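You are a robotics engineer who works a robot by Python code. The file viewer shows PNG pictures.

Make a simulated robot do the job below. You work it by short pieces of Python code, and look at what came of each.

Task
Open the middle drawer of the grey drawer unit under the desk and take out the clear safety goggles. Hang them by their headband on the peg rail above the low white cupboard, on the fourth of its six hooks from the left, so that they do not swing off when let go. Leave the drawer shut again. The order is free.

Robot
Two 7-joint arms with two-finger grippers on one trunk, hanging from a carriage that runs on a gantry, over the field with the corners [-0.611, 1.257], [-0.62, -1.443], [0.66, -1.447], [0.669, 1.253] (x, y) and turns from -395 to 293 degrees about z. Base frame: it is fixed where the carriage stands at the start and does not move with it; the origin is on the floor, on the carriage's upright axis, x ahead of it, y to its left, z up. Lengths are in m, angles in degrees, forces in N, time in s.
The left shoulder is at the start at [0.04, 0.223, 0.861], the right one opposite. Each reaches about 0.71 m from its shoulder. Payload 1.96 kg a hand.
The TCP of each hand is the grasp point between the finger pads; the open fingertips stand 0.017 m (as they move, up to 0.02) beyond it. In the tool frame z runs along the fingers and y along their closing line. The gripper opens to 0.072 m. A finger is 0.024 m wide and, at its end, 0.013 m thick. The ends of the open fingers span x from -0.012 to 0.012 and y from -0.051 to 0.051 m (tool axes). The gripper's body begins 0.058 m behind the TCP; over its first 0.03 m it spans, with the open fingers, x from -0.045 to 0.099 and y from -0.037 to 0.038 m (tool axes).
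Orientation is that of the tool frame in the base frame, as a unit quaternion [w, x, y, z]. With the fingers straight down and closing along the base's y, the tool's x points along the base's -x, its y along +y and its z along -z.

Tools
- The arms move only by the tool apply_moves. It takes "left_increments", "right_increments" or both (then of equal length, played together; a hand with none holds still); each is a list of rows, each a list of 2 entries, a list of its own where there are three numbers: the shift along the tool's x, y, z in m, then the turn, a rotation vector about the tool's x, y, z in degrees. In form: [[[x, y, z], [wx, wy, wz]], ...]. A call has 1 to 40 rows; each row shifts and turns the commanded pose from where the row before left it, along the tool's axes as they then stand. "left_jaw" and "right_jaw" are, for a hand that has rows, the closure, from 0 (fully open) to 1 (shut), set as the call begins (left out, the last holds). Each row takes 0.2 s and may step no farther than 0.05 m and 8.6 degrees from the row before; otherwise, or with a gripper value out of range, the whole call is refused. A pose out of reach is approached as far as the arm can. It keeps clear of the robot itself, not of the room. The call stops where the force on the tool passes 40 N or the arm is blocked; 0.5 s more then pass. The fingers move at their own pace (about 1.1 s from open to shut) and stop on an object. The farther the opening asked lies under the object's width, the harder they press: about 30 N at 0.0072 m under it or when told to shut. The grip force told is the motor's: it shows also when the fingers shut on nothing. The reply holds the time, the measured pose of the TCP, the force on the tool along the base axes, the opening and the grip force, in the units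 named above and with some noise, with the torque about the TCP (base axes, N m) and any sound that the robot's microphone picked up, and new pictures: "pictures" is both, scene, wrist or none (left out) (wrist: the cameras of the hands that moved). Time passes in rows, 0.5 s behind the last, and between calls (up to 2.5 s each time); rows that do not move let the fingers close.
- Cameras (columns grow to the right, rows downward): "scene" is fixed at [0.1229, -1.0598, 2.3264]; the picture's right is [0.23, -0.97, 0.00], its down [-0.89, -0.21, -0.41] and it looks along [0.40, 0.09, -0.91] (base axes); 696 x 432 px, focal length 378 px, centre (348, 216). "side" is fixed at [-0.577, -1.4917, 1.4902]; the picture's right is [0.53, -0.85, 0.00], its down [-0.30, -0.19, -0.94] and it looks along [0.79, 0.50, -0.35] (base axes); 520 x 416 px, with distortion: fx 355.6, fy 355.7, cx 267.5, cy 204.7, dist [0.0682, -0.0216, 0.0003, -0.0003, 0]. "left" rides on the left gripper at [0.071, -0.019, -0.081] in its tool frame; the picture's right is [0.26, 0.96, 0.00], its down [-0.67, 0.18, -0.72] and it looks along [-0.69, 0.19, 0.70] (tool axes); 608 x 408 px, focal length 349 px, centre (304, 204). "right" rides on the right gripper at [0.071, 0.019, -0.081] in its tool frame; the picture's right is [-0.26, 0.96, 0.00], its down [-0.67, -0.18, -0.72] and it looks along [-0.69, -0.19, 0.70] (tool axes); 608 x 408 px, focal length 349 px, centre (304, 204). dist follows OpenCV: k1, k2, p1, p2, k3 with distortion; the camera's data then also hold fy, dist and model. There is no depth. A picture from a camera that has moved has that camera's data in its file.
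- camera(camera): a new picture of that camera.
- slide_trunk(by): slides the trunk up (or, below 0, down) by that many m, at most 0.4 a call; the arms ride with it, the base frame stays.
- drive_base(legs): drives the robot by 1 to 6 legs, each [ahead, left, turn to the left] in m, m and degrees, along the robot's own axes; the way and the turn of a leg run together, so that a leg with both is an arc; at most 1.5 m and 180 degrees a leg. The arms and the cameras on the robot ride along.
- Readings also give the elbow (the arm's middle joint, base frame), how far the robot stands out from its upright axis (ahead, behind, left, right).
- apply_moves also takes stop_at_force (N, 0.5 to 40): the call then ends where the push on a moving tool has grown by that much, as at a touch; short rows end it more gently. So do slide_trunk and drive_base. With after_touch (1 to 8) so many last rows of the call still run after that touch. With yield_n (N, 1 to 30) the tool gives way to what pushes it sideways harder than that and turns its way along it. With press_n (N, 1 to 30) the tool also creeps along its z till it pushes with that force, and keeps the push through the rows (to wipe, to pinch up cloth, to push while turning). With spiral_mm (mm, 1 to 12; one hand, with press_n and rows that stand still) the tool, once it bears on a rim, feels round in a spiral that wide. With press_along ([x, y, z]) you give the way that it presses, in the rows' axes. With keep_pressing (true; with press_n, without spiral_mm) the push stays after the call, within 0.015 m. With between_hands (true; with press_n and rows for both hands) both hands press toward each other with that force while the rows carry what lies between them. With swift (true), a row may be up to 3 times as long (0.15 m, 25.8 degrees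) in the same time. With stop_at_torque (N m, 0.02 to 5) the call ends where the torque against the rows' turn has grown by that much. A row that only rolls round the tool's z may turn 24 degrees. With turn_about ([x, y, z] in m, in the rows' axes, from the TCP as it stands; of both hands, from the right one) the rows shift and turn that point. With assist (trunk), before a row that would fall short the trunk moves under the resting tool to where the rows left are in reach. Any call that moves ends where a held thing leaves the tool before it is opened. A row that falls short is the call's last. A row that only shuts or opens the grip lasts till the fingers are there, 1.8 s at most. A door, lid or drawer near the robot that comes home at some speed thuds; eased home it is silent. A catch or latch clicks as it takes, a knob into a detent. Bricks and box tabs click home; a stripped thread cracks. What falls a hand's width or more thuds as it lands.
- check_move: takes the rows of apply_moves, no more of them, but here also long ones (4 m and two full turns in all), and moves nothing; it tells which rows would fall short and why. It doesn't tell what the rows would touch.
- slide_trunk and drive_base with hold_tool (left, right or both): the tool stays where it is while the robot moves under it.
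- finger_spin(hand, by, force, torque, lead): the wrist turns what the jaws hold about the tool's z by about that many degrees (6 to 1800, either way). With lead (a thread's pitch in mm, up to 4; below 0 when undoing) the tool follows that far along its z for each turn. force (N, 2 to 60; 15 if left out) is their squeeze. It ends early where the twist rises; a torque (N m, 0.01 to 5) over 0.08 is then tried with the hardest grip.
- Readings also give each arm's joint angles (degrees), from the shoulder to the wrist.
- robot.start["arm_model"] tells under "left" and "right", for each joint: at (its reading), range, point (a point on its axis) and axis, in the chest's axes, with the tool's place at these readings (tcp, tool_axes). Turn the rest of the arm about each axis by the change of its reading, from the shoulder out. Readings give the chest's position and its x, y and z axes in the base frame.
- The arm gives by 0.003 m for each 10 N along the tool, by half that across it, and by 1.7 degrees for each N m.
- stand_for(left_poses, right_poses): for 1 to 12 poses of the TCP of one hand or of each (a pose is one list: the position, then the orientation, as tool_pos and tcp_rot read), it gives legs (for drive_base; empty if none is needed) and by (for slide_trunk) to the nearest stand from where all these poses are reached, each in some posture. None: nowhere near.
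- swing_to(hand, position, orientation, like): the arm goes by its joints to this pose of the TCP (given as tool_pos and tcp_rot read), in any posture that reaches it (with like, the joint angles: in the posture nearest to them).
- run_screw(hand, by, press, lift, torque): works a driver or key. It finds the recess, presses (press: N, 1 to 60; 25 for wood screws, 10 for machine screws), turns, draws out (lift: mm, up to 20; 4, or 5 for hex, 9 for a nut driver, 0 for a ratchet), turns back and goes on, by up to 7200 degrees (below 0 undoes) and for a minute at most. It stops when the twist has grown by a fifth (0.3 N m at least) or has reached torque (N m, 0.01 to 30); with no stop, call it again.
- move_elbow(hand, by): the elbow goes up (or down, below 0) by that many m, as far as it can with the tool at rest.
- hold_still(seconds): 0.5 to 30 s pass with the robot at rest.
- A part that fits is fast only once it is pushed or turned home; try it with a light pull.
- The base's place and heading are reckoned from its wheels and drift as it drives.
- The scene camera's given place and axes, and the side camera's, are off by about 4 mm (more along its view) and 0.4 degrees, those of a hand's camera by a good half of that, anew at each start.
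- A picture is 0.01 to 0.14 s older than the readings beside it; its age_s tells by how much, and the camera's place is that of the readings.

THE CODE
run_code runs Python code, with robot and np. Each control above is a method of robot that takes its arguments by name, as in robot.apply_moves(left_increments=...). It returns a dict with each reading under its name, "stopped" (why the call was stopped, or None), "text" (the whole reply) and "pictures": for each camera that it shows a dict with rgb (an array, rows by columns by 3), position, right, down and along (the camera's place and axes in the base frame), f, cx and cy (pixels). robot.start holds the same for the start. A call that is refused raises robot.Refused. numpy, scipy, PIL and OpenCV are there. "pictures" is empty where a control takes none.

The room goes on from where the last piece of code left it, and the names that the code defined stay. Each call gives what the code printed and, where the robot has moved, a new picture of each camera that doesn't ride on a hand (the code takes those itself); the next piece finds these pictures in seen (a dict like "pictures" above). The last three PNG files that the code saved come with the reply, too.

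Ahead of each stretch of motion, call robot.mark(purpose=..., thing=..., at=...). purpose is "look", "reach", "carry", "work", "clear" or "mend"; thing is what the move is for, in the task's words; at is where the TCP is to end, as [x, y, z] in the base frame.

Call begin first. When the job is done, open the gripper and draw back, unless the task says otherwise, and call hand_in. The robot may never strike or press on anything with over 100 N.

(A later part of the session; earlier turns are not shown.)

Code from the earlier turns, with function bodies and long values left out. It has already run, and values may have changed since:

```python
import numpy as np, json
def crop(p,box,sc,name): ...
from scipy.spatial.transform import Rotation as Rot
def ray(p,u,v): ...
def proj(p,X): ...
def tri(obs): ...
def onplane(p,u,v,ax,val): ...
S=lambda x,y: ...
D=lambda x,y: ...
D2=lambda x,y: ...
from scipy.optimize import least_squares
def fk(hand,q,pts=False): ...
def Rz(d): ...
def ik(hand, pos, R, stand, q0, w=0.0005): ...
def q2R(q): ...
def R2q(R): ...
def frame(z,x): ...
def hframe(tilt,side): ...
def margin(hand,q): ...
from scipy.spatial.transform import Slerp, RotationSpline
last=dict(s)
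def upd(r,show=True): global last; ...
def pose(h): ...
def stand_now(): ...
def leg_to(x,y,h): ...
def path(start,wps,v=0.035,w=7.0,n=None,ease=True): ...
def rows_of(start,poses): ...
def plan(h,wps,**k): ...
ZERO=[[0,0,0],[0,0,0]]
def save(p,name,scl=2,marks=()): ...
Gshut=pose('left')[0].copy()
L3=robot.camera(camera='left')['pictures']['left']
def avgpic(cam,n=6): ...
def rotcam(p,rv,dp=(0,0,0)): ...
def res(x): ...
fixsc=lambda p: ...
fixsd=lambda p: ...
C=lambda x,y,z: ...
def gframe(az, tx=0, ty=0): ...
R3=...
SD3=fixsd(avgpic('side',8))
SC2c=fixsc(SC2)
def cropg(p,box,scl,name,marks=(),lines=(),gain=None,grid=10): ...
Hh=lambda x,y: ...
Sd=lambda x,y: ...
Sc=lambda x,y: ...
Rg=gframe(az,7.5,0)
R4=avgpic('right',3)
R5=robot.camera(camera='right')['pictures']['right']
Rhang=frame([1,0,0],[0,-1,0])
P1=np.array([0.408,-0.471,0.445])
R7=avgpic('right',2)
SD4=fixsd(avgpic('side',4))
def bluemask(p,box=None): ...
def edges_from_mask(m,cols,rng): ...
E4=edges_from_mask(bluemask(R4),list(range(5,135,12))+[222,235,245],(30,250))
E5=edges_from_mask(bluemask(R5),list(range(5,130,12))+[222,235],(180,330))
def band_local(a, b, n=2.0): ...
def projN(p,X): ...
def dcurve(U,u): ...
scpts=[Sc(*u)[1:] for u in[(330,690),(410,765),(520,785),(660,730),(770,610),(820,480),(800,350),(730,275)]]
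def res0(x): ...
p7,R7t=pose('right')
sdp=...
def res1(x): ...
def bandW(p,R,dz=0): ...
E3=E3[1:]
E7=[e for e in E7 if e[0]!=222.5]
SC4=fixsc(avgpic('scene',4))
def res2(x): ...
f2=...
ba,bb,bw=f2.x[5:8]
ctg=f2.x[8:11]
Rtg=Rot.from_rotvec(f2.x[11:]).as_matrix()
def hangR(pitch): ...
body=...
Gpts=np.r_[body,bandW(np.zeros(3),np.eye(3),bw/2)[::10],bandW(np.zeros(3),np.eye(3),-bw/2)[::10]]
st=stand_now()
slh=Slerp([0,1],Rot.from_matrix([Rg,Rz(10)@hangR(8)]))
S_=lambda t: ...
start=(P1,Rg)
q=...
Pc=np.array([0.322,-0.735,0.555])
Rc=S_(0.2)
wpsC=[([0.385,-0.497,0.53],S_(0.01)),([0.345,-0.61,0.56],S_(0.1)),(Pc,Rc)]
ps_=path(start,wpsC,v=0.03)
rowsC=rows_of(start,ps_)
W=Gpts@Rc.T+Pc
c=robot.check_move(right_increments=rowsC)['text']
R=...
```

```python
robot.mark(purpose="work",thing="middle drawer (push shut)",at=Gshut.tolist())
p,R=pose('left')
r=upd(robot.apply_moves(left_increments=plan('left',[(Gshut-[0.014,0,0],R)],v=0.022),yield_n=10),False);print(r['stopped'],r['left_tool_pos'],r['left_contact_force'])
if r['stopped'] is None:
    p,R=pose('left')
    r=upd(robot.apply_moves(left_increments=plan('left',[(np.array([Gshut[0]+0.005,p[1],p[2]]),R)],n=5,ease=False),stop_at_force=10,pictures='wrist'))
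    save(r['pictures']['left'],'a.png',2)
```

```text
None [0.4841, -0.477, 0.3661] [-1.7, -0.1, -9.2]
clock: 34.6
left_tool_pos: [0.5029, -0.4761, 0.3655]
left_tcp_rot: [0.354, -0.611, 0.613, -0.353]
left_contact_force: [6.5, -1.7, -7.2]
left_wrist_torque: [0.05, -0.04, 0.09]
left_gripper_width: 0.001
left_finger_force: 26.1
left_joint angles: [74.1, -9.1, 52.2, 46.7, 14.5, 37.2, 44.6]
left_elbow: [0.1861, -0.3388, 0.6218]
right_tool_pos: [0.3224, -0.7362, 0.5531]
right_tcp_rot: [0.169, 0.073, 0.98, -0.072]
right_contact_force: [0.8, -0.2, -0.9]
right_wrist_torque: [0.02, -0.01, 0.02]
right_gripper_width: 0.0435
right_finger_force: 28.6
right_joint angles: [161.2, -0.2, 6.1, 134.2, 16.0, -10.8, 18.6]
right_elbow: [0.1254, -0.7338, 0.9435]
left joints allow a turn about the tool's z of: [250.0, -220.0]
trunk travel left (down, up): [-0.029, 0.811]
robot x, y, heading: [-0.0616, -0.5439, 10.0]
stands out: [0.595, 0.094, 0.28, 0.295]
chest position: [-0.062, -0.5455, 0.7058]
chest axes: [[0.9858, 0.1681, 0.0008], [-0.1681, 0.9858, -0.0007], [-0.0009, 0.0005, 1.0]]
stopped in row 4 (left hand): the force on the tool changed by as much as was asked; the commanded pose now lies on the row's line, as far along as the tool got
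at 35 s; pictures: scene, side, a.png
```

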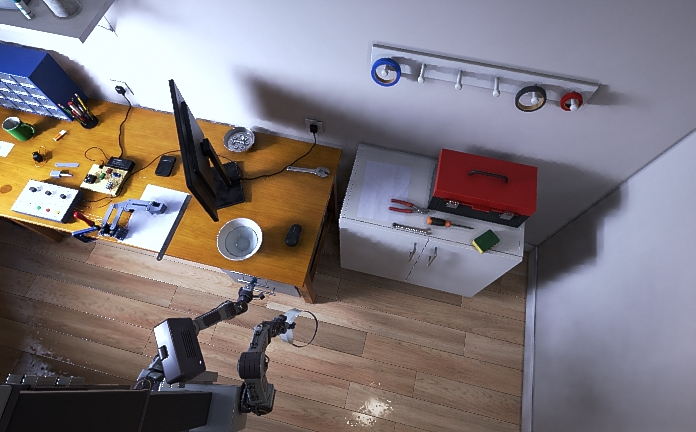

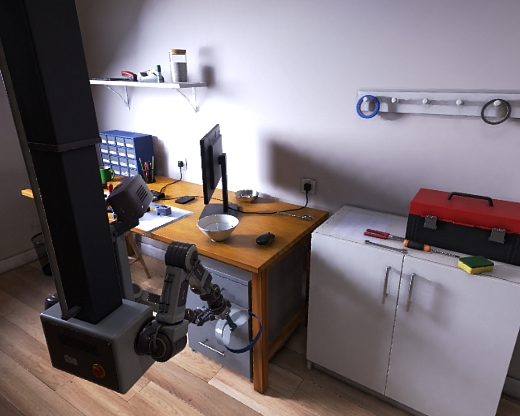

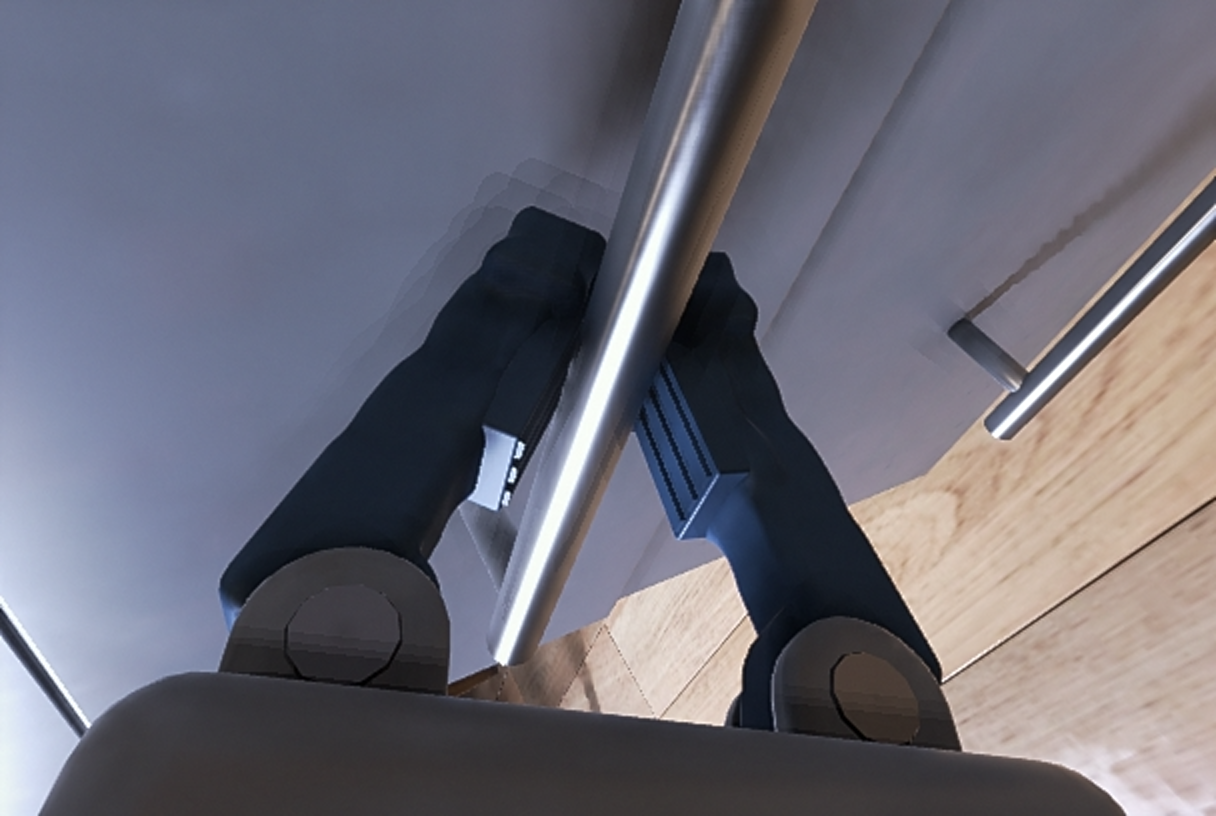

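```python
L5=avgpic('left',2)
print('bar end now',onplane(L5,510/2,660/2,1,-0.391),'before',onplane(L3,517/2,630/2,1,-0.391))
print('bottom bar now',onplane(L5,1000/2,432/2,1,-0.391),'before',onplane(L3,1004/2,428/2,1,-0.391))
print('corner now',onplane(L5,622/2,598/2,1,-0.272),'before',onplane(L3,614/2,597/2,1,-0.272))
a=np.vstack([L3['rgb'][230:350,200:420],L5['rgb'][230:350,200:420]]);crop(a,(0,0,220,240),5,'a.png')
```

```text
bar end now [ 0.4946 -0.391   0.3708] before [ 0.4998 -0.391   0.3709]
bottom bar now [ 0.5022 -0.391   0.1555] before [ 0.5021 -0.391   0.1571]
corner now [ 0.5407 -0.272   0.273 ] before [ 0.5417 -0.272   0.2812]
at 35 s; pictures: a.png
```

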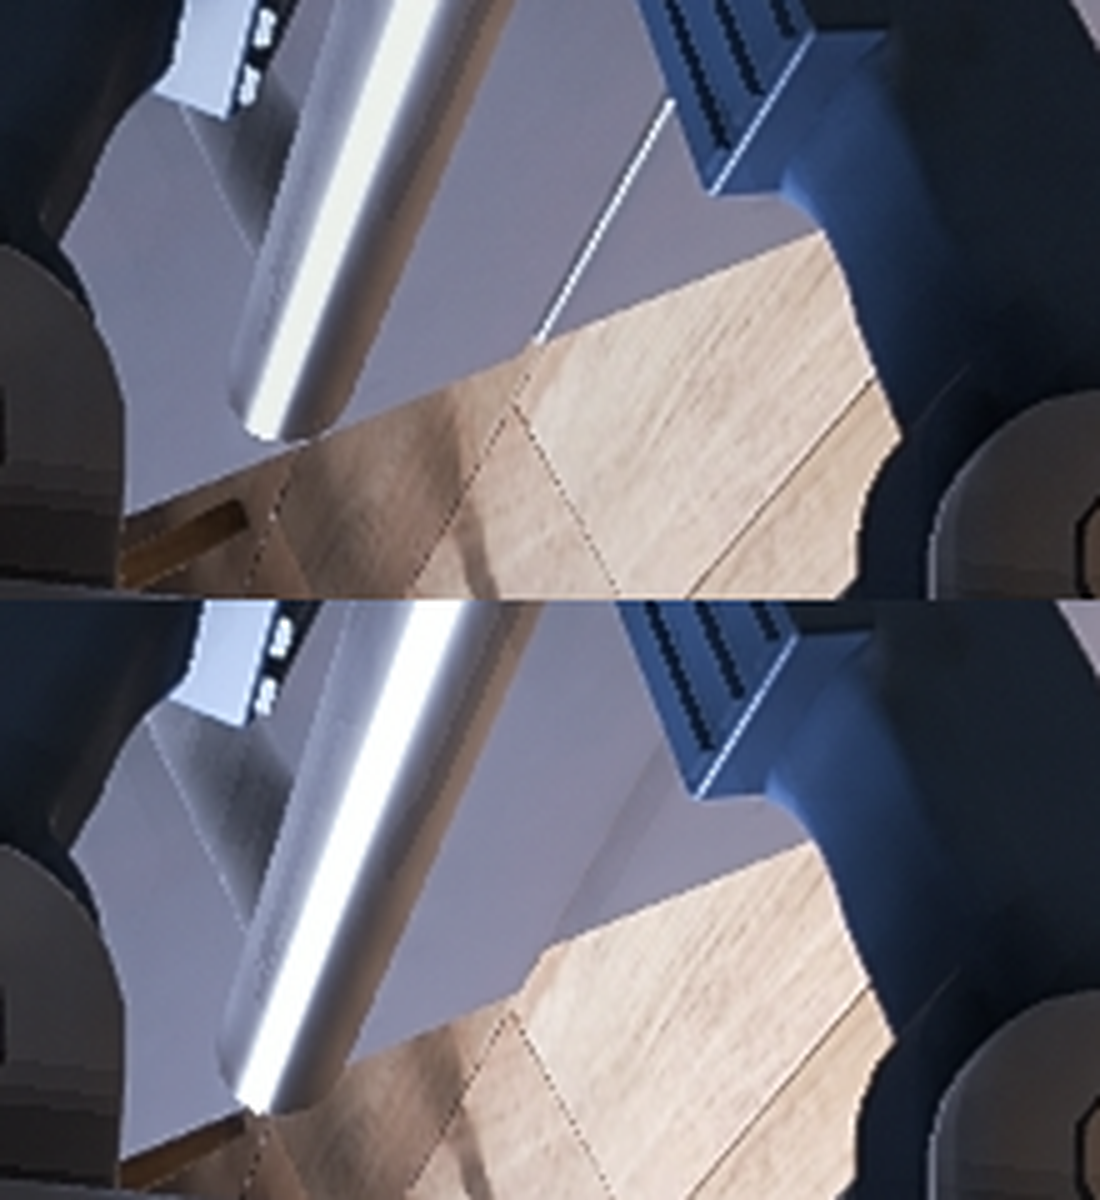

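```python
p,R=pose('left')
r=upd(robot.apply_moves(left_increments=plan('left',[(p+[0.009,0,0],R)],n=4,ease=False),stop_at_force=14,pictures='wrist'))
L6=r['pictures']['left'];save(L6,'a.png',2)
```

```text
clock: 36.0
left_tool_pos: [0.5076, -0.4768, 0.3657]
left_tcp_rot: [0.354, -0.611, 0.613, -0.353]
left_contact_force: [2.0, -1.0, -2.1]
left_wrist_torque: [0.02, -0.06, 0.06]
left_gripper_width: 0.001
left_finger_force: 25.8
left_joint angles: [73.1, -10.6, 52.2, 42.6, 14.2, 34.9, 43.8]
left_elbow: [0.1821, -0.344, 0.6162]
right_tool_pos: [0.3222, -0.7355, 0.5542]
right_tcp_rot: [0.168, 0.073, 0.98, -0.072]
right_contact_force: [-0.4, 0.6, -0.9]
right_wrist_torque: [0.02, -0.02, 0.02]
right_gripper_width: 0.0435
right_finger_force: 28.7
right_joint angles: [161.2, -0.3, 6.1, 134.2, 16.0, -10.8, 18.6]
right_elbow: [0.1254, -0.7338, 0.9435]
left joints allow a turn about the tool's z of: [250.0, -220.0]
trunk travel left (down, up): [-0.029, 0.811]
robot x, y, heading: [-0.0618, -0.5439, 10.0]
stands out: [0.6, 0.094, 0.282, 0.294]
chest position: [-0.0641, -0.5455, 0.7068]
chest axes: [[0.9858, 0.1682, -0.0003], [-0.1682, 0.9858, -0.0001], [0.0003, 0.0002, 1.0]]
heard: click
at 36 s; pictures: scene, side, a.png
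```

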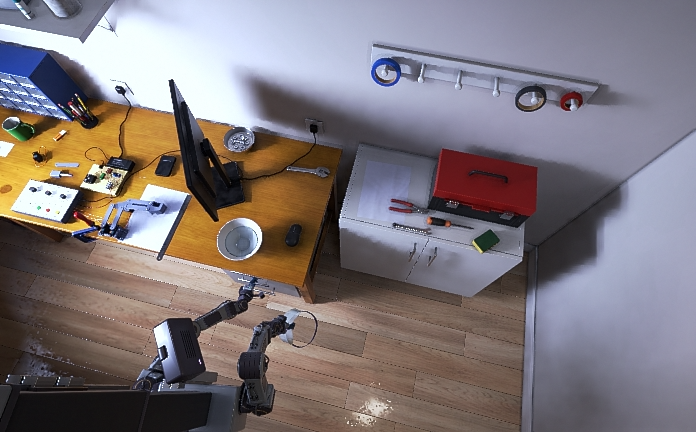

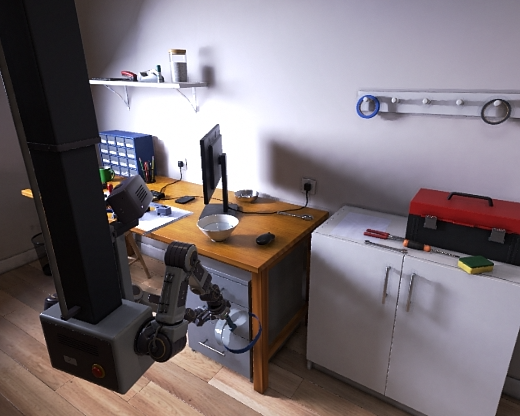

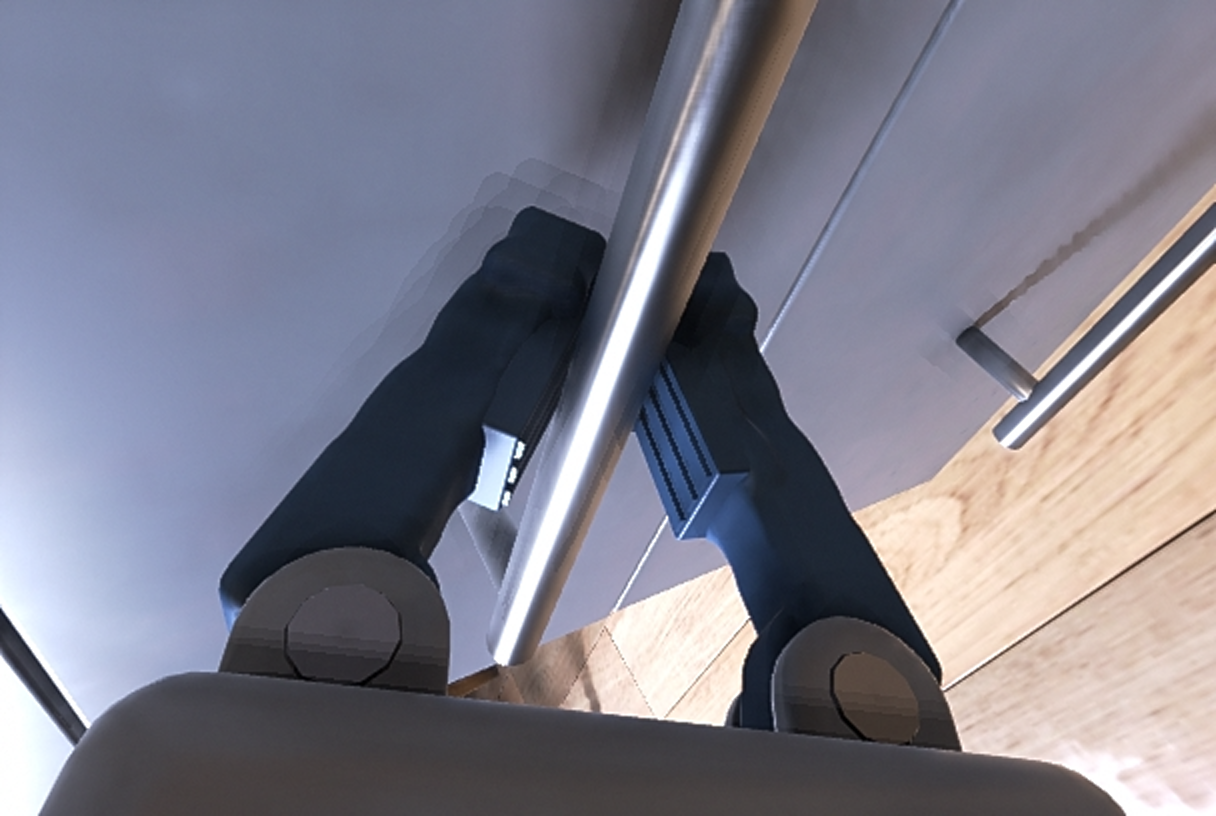

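```python
p,R=pose('left');PL=np.array([0.30,-0.42,0.43])
robot.mark(purpose="clear",thing="handle of the middle drawer",at=PL.tolist())
rows=[ZERO]*3+plan('left',[(p-R[:,2]*0.05,R),(PL,R)],v=0.03)
c=robot.check_move(left_increments=rows)['text'];print(c)
r=upd(robot.apply_moves(left_increments=rows,left_jaw=0.6,pictures='wrist'))
L7=r['pictures']['left'];save(L7,'a.png',2,[[0.502,y,0.370] for y in(-0.391,-0.43,-0.476)])
```

```text
every row is in reach
clock: 40.4
left_tool_pos: [0.2989, -0.4195, 0.4316]
left_tcp_rot: [0.353, -0.611, 0.613, -0.355]
left_contact_force: [-0.3, 0.5, -0.2]
left_wrist_torque: [0.01, -0.01, 0.01]
left_gripper_width: 0.0285
left_finger_force: 0.2
left_joint angles: [80.2, 24.8, 64.0, 122.7, 38.3, 82.5, 57.5]
left_elbow: [0.1613, -0.19, 0.6512]
right_tool_pos: [0.3226, -0.7354, 0.5543]
right_tcp_rot: [0.168, 0.073, 0.98, -0.071]
right_contact_force: [0.1, 0.1, -0.1]
right_wrist_torque: [0.0, 0.03, -0.02]
right_gripper_width: 0.0435
right_finger_force: 28.8
right_joint angles: [161.2, -0.3, 6.1, 134.2, 16.0, -10.8, 18.6]
right_elbow: [0.1254, -0.7338, 0.9435]
left joints allow a turn about the tool's z of: [270.0, -210.0]
trunk travel left (down, up): [-0.03, 0.81]
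robot x, y, heading: [-0.0617, -0.5439, 10.0]
stands out: [0.413, 0.094, 0.374, 0.294]
chest position: [-0.0636, -0.5454, 0.7068]
chest axes: [[0.9858, 0.1682, 0.0], [-0.1682, 0.9858, -0.0001], [0.0, 0.0001, 1.0]]
at 40 s; pictures: scene, side, a.png
```

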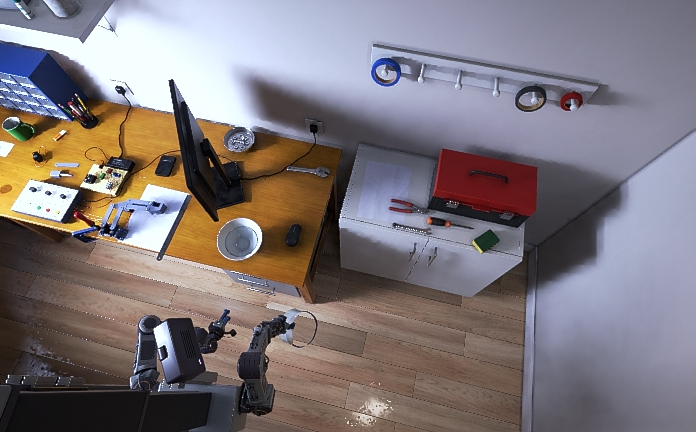

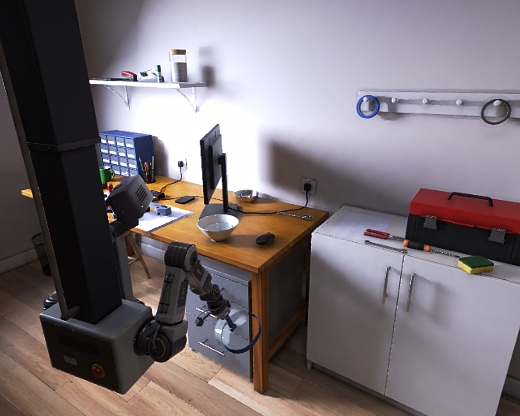

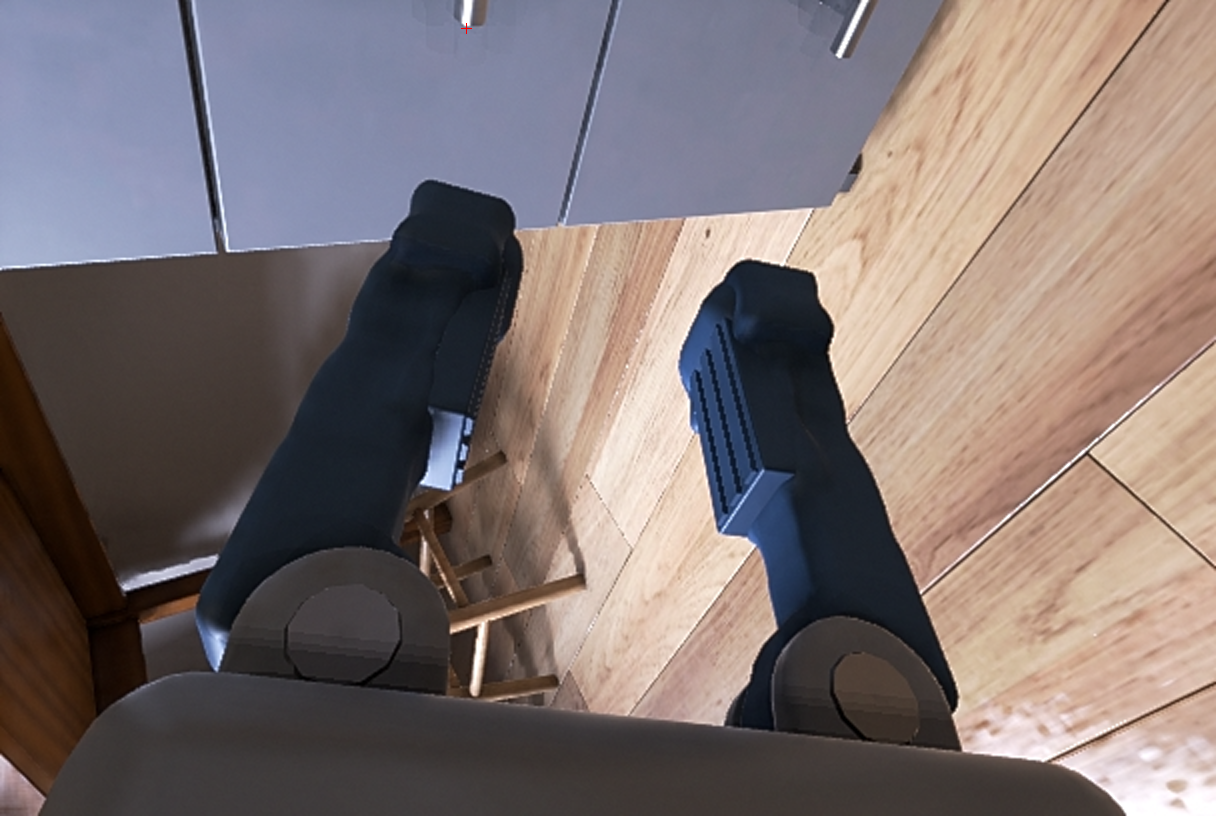

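```python
SC6=fixsc(avgpic('scene',8));SD6=fixsd(avgpic('side',8))
K=np.array([1.0958,-1.3428,1.3616])
cropg(SC6,(445,55,565,125),9,'a.png',marks=[K,[1.17,-1.3428,1.35],[1.17,-1.3428,1.3616]])
cropg(SD6,(415,80,520,135),10,'b.png',marks=[K,[1.17,-1.3428,1.35]])
for (u,v) in [(293,178),(442,203),(590,230)]:
    print([onplane(SC6,350+u/4,20+v/4,0,x).round(3) for x in(1.16,1.17,1.18)])
print('root 3',tri([(SC6,350+442/4,20+205/4),(SD6,340+535/6,70+190/6)]),'root 2',tri([(SC6,350+293/4,20+180/4),(SD6,340+345/6,70+187/6)]))
print('rail corner',tri([(SC6,350+92/4,20+106/4),(SD6,340+110/6,70+127/6)]))
print('wall',onplane(SC6,316,127,0,1.19),tri([(SC6,315,126),(SD6,308,185)]))
```

```text
[array([ 1.16 , -1.09 ,  1.366]), array([ 1.17 , -1.09 ,  1.356]), array([ 1.18 , -1.091,  1.347])]
[array([ 1.16 , -1.217,  1.367]), array([ 1.17 , -1.218,  1.358]), array([ 1.18 , -1.22 ,  1.349])]
[array([ 1.16 , -1.341,  1.366]), array([ 1.17 , -1.344,  1.357]), array([ 1.18 , -1.347,  1.348])]
root 3 (array([ 1.1735, -1.2205,  1.3531]), [0.0012, 0.0012]) root 2 (array([ 1.1727, -1.0906,  1.3516]), [0.0002, 0.0002])
rail corner (array([ 1.1719, -0.9081,  1.3915]), [0.0025, 0.0025])
wall [ 1.19   -0.6665  0.8592] (array([ 1.1766, -0.6648,  0.8823]), [0.0022, 0.0022])
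at 40 s; pictures: a.png, b.png
```

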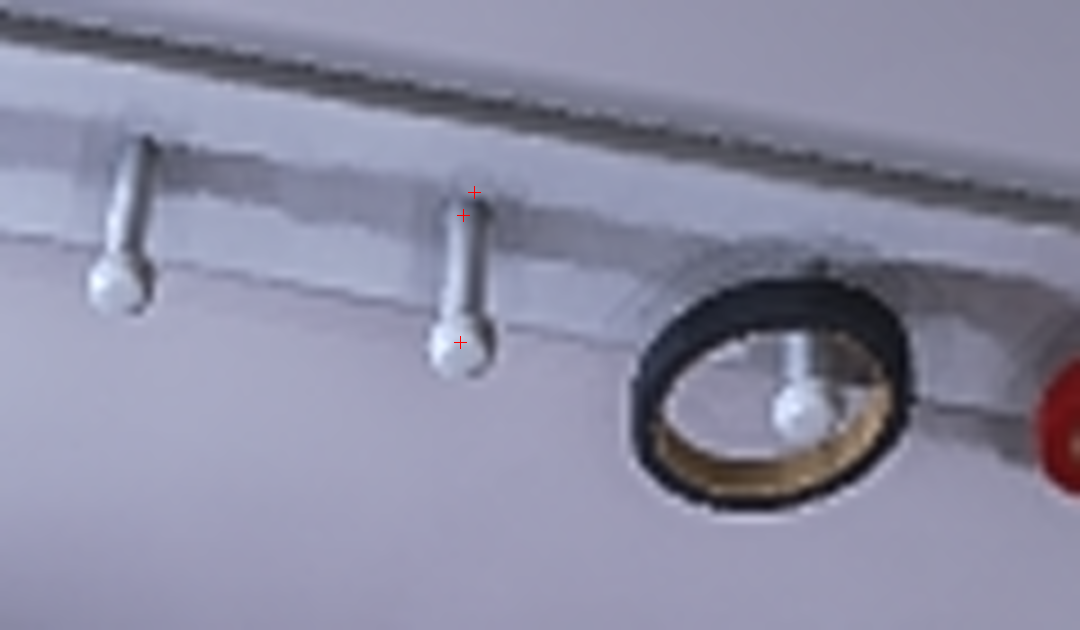

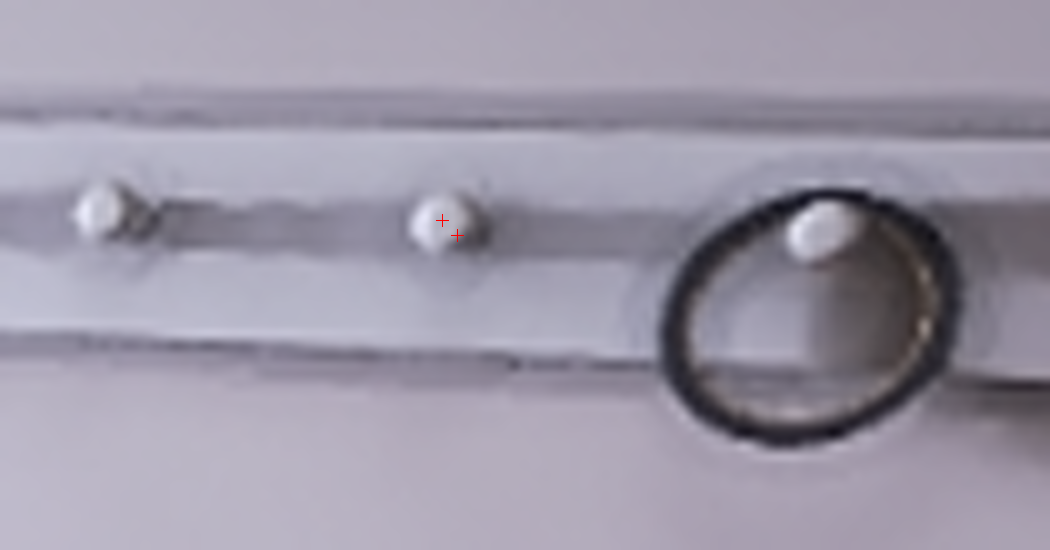

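```python
A=lambda x,y:(SC6,445+x/9,55+y/9);B_=lambda x,y:(SD6,415+x/10,80+y/10)
print('ring top back',onplane(*A(800,278),2,1.372),'front inner top',onplane(*A(790,330),2,1.364))
print('ring left side cam',onplane(*B_(660,340),0,1.14),'top',onplane(*B_(830,188),0,1.14),'bottom',onplane(*B_(790,447),0,1.14),'right',onplane(*B_(962,295),0,1.14))
print('ring left scene',onplane(*A(632,410),1,-1.42),onplane(*A(632,410),2,1.325))
print('ring centre',tri([A(772,394),B_(811,318)]))
apex=ctg+Rtg@[0,-bb,0];print(apex)
st=stand_now();pc,Rcm=pose('right');C0=Rz(st[2]);rel=C0.T@(pc-[st[0],st[1],st[3]]);Rrel=C0.T@Rcm
RH=hangR(8)
for st2 in[(0.52,-0.99,-5,1.42),(0.52,-0.97,-8,1.42),(0.5,-1.0,0,1.40)]:
    C=Rz(st2[2]);p0=C@rel+[st2[0],st2[1],st2[3]];R0=C@Rrel
    W=Gpts@R0.T+p0;print(st2,'carry',p0,W.min(0),W.max(0))
    Ppre=np.array([1.045,-1.343,1.39])-RH@apex;Pin=np.array([1.13,-1.343,1.385])-RH@apex
    q=last['right_joint angles']
    for i,(p,R) in enumerate(path((p0,R0),[(Ppre,RH),(Pin,RH)],v=0.03,ease=False)):
        q,e,a,J=ik('right',p,R,st2,q,w=0.01);W=Gpts@R.T+p
        if i%2==0:print('  ',p.round(3),round(e,3),q.round(0),J[3].round(2),W.max(0).round(3))
```

```text
ring top back [ 1.1452 -1.4591  1.372 ] front inner top [ 1.1276 -1.4595  1.364 ]
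ring left side cam [ 1.14   -1.4229  1.3147] top [ 1.14   -1.4673  1.3736] bottom [ 1.14   -1.4741  1.276 ] right [ 1.14   -1.5171  1.3357]
ring left scene [ 1.118  -1.42    1.3216] [ 1.1147 -1.4188  1.325 ]
ring centre (array([ 1.1348, -1.4705,  1.3255]), [0.0007, 0.0007])
[-0.0035 -0.1398  0.0351]
(0.52, -0.99, -5, 1.42) carry [ 0.8439 -1.2735  1.2675] [ 0.7406 -1.4161  1.1901] [ 0.924  -1.2483  1.3221]
   [ 0.845 -1.281  1.267] 0.0 [161.  -3.   6. 136.  18.  -5.  17.] [ 0.65 -1.21  1.66] [ 0.929 -1.254  1.329]
   [ 0.85  -1.295  1.265] 0.0 [158.  -8.   6. 140.  21.   8.  13.] [ 0.66 -1.19  1.65] [ 0.941 -1.266  1.342]
   [ 0.862 -1.307  1.263] 0.0 [153. -14.   6. 141.  25.  21.  12.] [ 0.68 -1.16  1.63] [ 0.956 -1.277  1.351]
   [ 0.878 -1.318  1.261] 0.0 [145. -20.   3. 141.  32.  34.  15.] [ 0.71 -1.14  1.6 ] [ 0.973 -1.287  1.361]
   [ 0.898 -1.327  1.259] 0.0 [133. -22.   1. 138.  46.  46.  20.] [ 0.74 -1.13  1.56] [ 0.991 -1.28   1.374]
   [ 0.922 -1.334  1.256] 0.0 [120. -22.  -4. 131.  65.  55.  29.] [ 0.77 -1.14  1.52] [ 1.01  -1.274  1.383]
   [ 0.949 -1.34   1.254] 0.0 [106. -21. -12. 121.  83.  62.  39.] [ 0.79 -1.15  1.46] [ 1.03  -1.269  1.39 ]
   [ 0.979 -1.344  1.251] 0.005 [ 96. -22. -24. 108.  83.  66.  36.] [ 0.79 -1.15  1.42] [ 1.05  -1.266  1.393]
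   [ 1.012 -1.346  1.248] 0.006 [ 83. -22. -40.  93.  83.  65.  36.] [ 0.79 -1.16  1.37] [ 1.071 -1.266  1.392]
   [ 1.051 -1.347  1.245] 0.0 [ 70. -21. -59.  78.  76.  57.  36.] [ 0.78 -1.16  1.32] [ 1.109 -1.262  1.39 ]
   [ 1.115 -1.347  1.242] 0.0 [ 68. -18. -69.  60.  53.  48.  17.] [ 0.78 -1.18  1.31] [ 1.172 -1.262  1.386]
(0.52, -0.97, -8, 1.42) carry [ 0.8286 -1.27    1.2675] [ 0.7221 -1.4116  1.1901] [ 0.9059 -1.2411  1.3221]
   [ 0.829 -1.278  1.267] 0.0 [161.  -3.   6. 136.  17.  -5.  16.] [ 0.64 -1.2   1.66] [ 0.911 -1.251  1.329]
   [ 0.836 -1.292  1.265] 0.0 [158.  -8.   6. 140.  21.   8.  13.] [ 0.65 -1.17  1.65] [ 0.925 -1.263  1.342]
   [ 0.848 -1.305  1.263] 0.0 [153. -13.   5. 141.  25.  22.  11.] [ 0.68 -1.15  1.63] [ 0.941 -1.275  1.351]
   [ 0.866 -1.316  1.261] 0.0 [144. -19.   2. 140.  31.  35.  13.] [ 0.71 -1.13  1.6 ] [ 0.96  -1.287  1.361]
   [ 0.888 -1.326  1.259] 0.0 [133. -22.  -1. 136.  43.  47.  17.] [ 0.74 -1.13  1.56] [ 0.98  -1.28   1.374]
   [ 0.914 -1.334  1.256] 0.0 [120. -22.  -6. 129.  60.  57.  25.] [ 0.76 -1.13  1.52] [ 1.002 -1.274  1.384]
   [ 0.943 -1.34   1.254] 0.0 [108. -19. -11. 118.  77.  65.  32.] [ 0.78 -1.15  1.47] [ 1.024 -1.269  1.39 ]
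   [ 0.976 -1.344  1.251] 0.002 [ 98. -18. -20. 104.  83.  71.  31.] [ 0.79 -1.16  1.43] [ 1.047 -1.266  1.393]
   [ 1.01  -1.346  1.248] 0.0 [ 91. -13. -24.  88.  82.  79.  21.] [ 0.79 -1.19  1.4 ] [ 1.07  -1.266  1.393]
   [ 1.051 -1.347  1.245] 0.001 [ 83. -16. -39.  75.  65.  73.  10.] [ 0.78 -1.18  1.37] [ 1.109 -1.262  1.39 ]
   [ 1.115 -1.347  1.242] 0.001 [ 76. -15. -55.  56.  41.  57.  -4.] [ 0.78 -1.19  1.34] [ 1.172 -1.262  1.386]
(0.5, -1.0, 0, 1.4) carry [ 0.8473 -1.2542  1.2475] [ 0.7491 -1.3978  1.1701] [ 0.9316 -1.2288  1.3021]
   [ 0.848 -1.264  1.247] 0.0 [161.  -3.   6. 137.  18.  -5.  16.] [ 0.65 -1.21  1.64] [ 0.936 -1.237  1.31 ]
   [ 0.855 -1.282  1.247] 0.0 [159.  -8.   5. 140.  21.   8.  12.] [ 0.66 -1.18  1.63] [ 0.948 -1.253  1.325]
   [ 0.867 -1.298  1.247] 0.0 [153. -13.   4. 142.  26.  21.  10.] [ 0.68 -1.16  1.61] [ 0.962 -1.269  1.335]
   [ 0.884 -1.312  1.247] 0.0 [145. -18.   0. 141.  32.  35.  11.] [ 0.71 -1.14  1.59] [ 0.979 -1.276  1.349]
   [ 0.906 -1.324  1.247] 0.0 [133. -22.  -4. 138.  43.  47.  17.] [ 0.74 -1.13  1.54] [ 0.998 -1.272  1.365]
   [ 0.932 -1.334  1.247] 0.001 [119. -22. -10. 131.  62.  57.  27.] [ 0.77 -1.13  1.49] [ 1.018 -1.268  1.377]
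   [ 0.961 -1.341  1.247] 0.001 [105. -19. -17. 120.  82.  64.  37.] [ 0.79 -1.15  1.44] [ 1.038 -1.266  1.385]
   [ 0.993 -1.345  1.247] 0.003 [ 91. -22. -35. 106.  83.  64.  42.] [ 0.79 -1.14  1.38] [ 1.059 -1.265  1.39 ]
   [ 1.027 -1.347  1.247] 0.001 [ 71. -21. -59.  90.  83.  56.  48.] [ 0.77 -1.15  1.31] [ 1.085 -1.263  1.391]
   [ 1.081 -1.347  1.244] 0.0 [ 70. -20. -66.  76.  63.  52.  30.] [ 0.78 -1.16  1.3 ] [ 1.139 -1.262  1.388]
at 40 s; pictures: none, as the robot has not moved
```

```python
print('monitor',tri([(SC6,170,81),(SD6,218,124)]),tri([(SC6,187,185),(SD6,201,140)]))
robot.mark(purpose="carry",thing="clear safety goggles (to the fourth hook of the peg rail)",at=[1.107,-1.346,1.222])
r=upd(robot.slide_trunk(by=0.4),False);print(r['stopped'],r['right_gripper_width'])
if r['stopped'] is None:
    r=upd(robot.slide_trunk(by=0.31),False);print(r['stopped'],r['right_gripper_width'],r['right_tool_pos'],r['left_tool_pos'])
if r['stopped'] is None:
    leg=leg_to(0.50,-1.02,-5);print(leg)
    r=upd(robot.drive_base(legs=[leg]))
    R9=avgpic('right',2);save(R9,'a.png',2)
```

```text
monitor (array([ 1.0219, -0.1532,  1.2012]), [0.0024, 0.0024]) (array([ 0.6088, -0.3977,  1.1984]), [0.0015, 0.0015])
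None 0.0435
None 0.0435 [0.3205, -0.7353, 1.2635] [0.2996, -0.4183, 1.1408]
[0.5419445492343552, -0.5015790450600298, -15.0]
clock: 54.5
left_tool_pos: [0.8811, -0.9915, 1.1419]
left_tcp_rot: [0.308, -0.53, 0.684, -0.395]
left_contact_force: [0.2, -0.2, 0.6]
left_wrist_torque: [0.0, 0.0, 0.0]
left_gripper_width: 0.0285
left_finger_force: 0.0
left_joint angles: [79.6, 24.9, 65.1, 122.7, 40.6, 82.6, 58.9]
left_elbow: [0.8042, -0.7391, 1.3576]
right_tool_pos: [0.8249, -1.3032, 1.2646]
right_tcp_rot: [0.157, 0.194, 0.964, -0.09]
right_contact_force: [-0.9, 0.4, -0.7]
right_wrist_torque: [0.01, -0.02, -0.03]
right_gripper_width: 0.0435
right_finger_force: 28.3
right_joint angles: [161.5, -0.3, 6.2, 134.3, 16.1, -11.0, 18.6]
right_elbow: [0.6308, -1.2549, 1.6525]
trunk travel left (down, up): [-0.738, 0.102]
robot x, y, heading: [0.5009, -1.0256, -4.6]
stands out: [0.413, 0.094, 0.374, 0.293]
chest position: [0.499, -1.0248, 1.4166]
chest axes: [[0.9968, -0.0796, 0.0], [0.0796, 0.9968, 0.0001], [0.0, -0.0001, 1.0]]
at 54 s; pictures: scene, side, a.png
```

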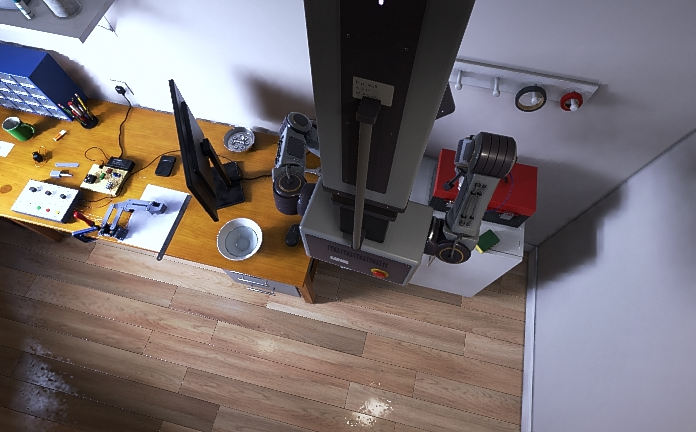

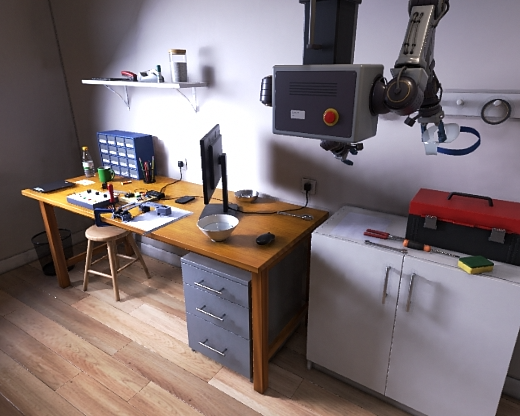

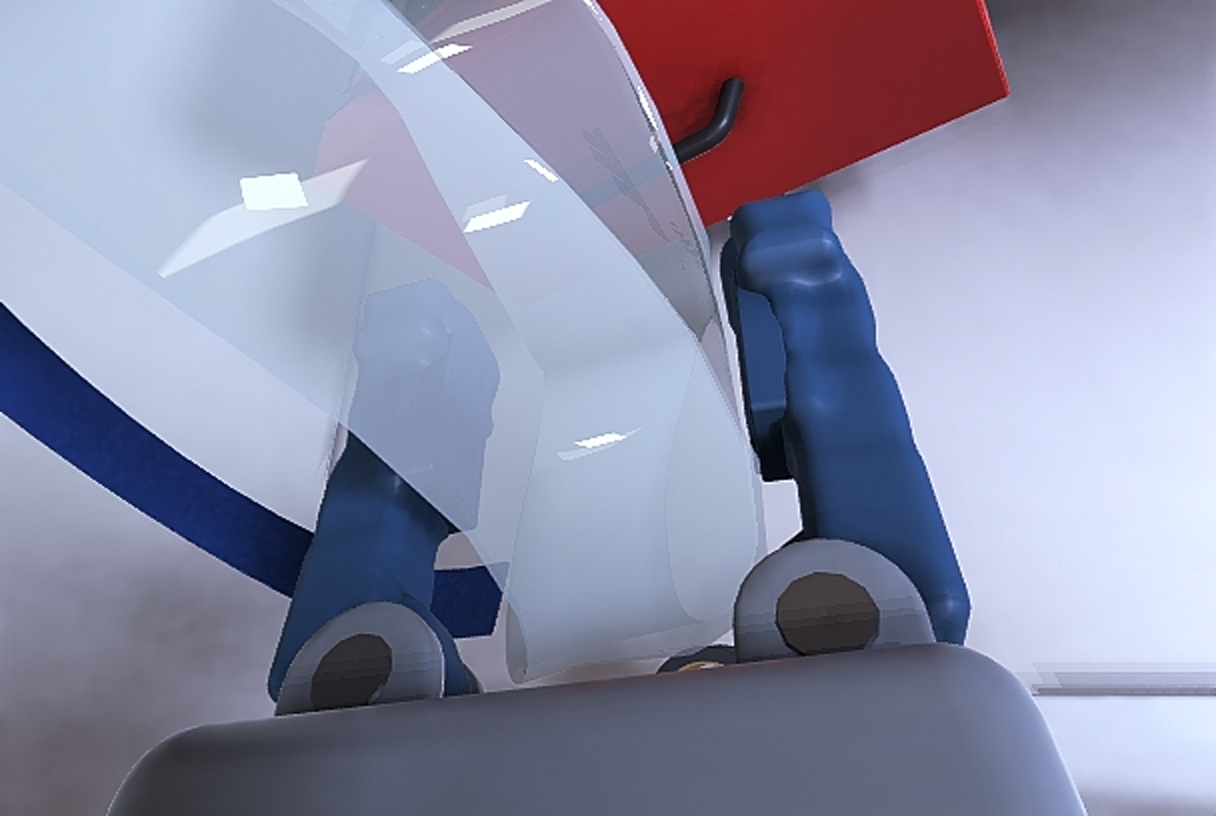

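```python
p9,R9t=pose('right');SD7=fixsd(avgpic('side',4))
cropg(SD7,(400,90,520,170),9,'a.png',lines=[(bandW(p9,R9t),(255,0,0))])
RH=hangR(7)
Ppre=np.array([1.035,-1.343,1.388])-RH@apex;Pin=np.array([1.122,-1.343,1.386])-RH@apex;Pdn=np.array([1.122,-1.343,1.364])-RH@apex
Pout=Pdn-RH[:,2]*0.08;print(Ppre,Pin,Pdn)
ps_=path((p9,R9t),[(Ppre,RH)],v=0.03,w=7);rowsP=rows_of((p9,R9t),ps_);print(len(rowsP))
for p,R in ps_[::2]:W=Gpts@R.T+p;print(p.round(3),W.min(0).round(3),W.max(0).round(3))
print(robot.check_move(right_increments=rowsP+rows_of((Ppre,RH),[(Pin,RH),(Pdn,RH),(Pout,RH),(Pout+[-0.08,0,-0.01],RH)]))['text'])
```

```text
[ 1.0172 -1.3465  1.2449] [ 1.1042 -1.3465  1.2429] [ 1.1042 -1.3465  1.2209]
20
[ 0.829 -1.304  1.264] [ 0.728 -1.447  1.186] [ 0.911 -1.278  1.321]
[ 0.847 -1.308  1.262] [ 0.751 -1.452  1.181] [ 0.936 -1.28   1.333]
[ 0.868 -1.313  1.26 ] [ 0.778 -1.455  1.18 ] [ 0.961 -1.284  1.343]
[ 0.889 -1.318  1.258] [ 0.807 -1.457  1.183] [ 0.985 -1.289  1.349]
[ 0.91  -1.322  1.256] [ 0.837 -1.457  1.19 ] [ 1.005 -1.283  1.363]
[ 0.932 -1.327  1.254] [ 0.867 -1.455  1.2  ] [ 1.022 -1.273  1.374]
[ 0.953 -1.332  1.252] [ 0.898 -1.45   1.214] [ 1.038 -1.266  1.383]
[ 0.974 -1.337  1.249] [ 0.929 -1.444  1.224] [ 1.05  -1.262  1.388]
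[ 0.995 -1.342  1.247] [ 0.958 -1.438  1.225] [ 1.061 -1.262  1.39 ]
[ 1.014 -1.346  1.245] [ 0.983 -1.429  1.221] [ 1.071 -1.263  1.39 ]
every row is in reach
at 54 s; pictures: scene, side, a.png
```

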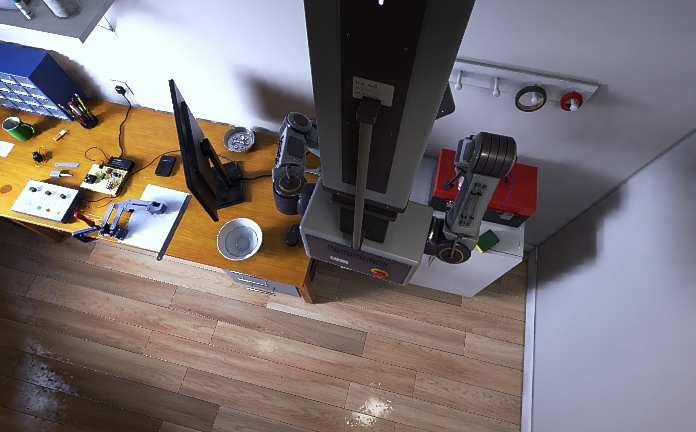

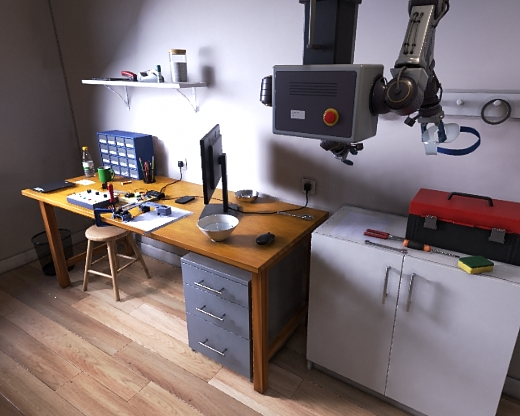

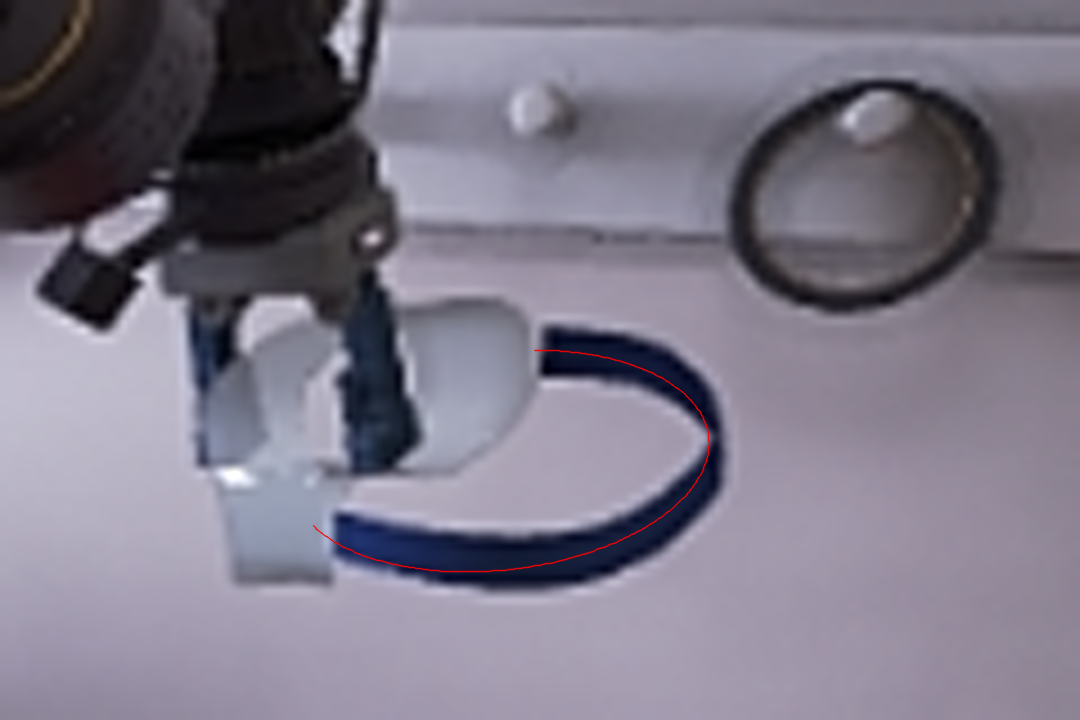

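```python
r=upd(robot.apply_moves(right_increments=rowsP,pictures='wrist'))
p10,R10t=pose('right');R10=avgpic('right',2);SD8=fixsd(avgpic('side',4));SC8=fixsc(avgpic('scene',4))
ln=[(bandW(p10,R10t),(255,0,0))]
cropg(SD8,(420,80,520,160),10,'a.png',lines=ln,marks=[K])
cropg(SC8,(445,60,555,150),9,'b.png',lines=ln,marks=[K])
cropg(R10,(0,0,608,408),2,'c.png',lines=[(bandW(p10,R10t,bw/2)[:140],(255,0,0)),(bandW(p10,R10t,-bw/2)[:140],(255,0,0))],marks=[K,K+[0,0.125,0],K+[0,0.25,0],[1.172,-1.344,1.352]])
```

```text
clock: 59.0
left_tool_pos: [0.8828, -0.9942, 1.1412]
left_tcp_rot: [0.308, -0.53, 0.685, -0.395]
left_contact_force: [0.5, 0.4, 0.5]
left_wrist_torque: [-0.03, -0.04, 0.02]
left_gripper_width: 0.0285
left_finger_force: 0.0
left_joint angles: [79.7, 24.9, 65.1, 122.7, 40.4, 82.6, 58.7]
left_elbow: [0.8021, -0.738, 1.3616]
right_tool_pos: [1.0179, -1.3477, 1.2441]
right_tcp_rot: [-0.53, 0.469, -0.466, 0.531]
right_contact_force: [0.0, 0.1, -0.2]
right_wrist_torque: [0.02, 0.01, 0.02]
right_gripper_width: 0.0435
right_finger_force: 27.5
right_joint angles: [97.8, -8.3, -11.3, 90.1, 71.3, 86.4, -7.0]
right_elbow: [0.7815, -1.2384, 1.4227]
right joints allow a turn about the tool's z of: [320.0, -180.0]
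trunk travel left (down, up): [-0.738, 0.102]
robot x, y, heading: [0.5011, -1.0258, -4.6]
stands out: [0.566, 0.094, 0.374, 0.387]
chest position: [0.4992, -1.0251, 1.4166]
chest axes: [[0.9968, -0.0797, 0.0], [0.0797, 0.9968, 0.0], [0.0, 0.0, 1.0]]
at 59 s; pictures: scene, side, a.png, b.png, c.png
```

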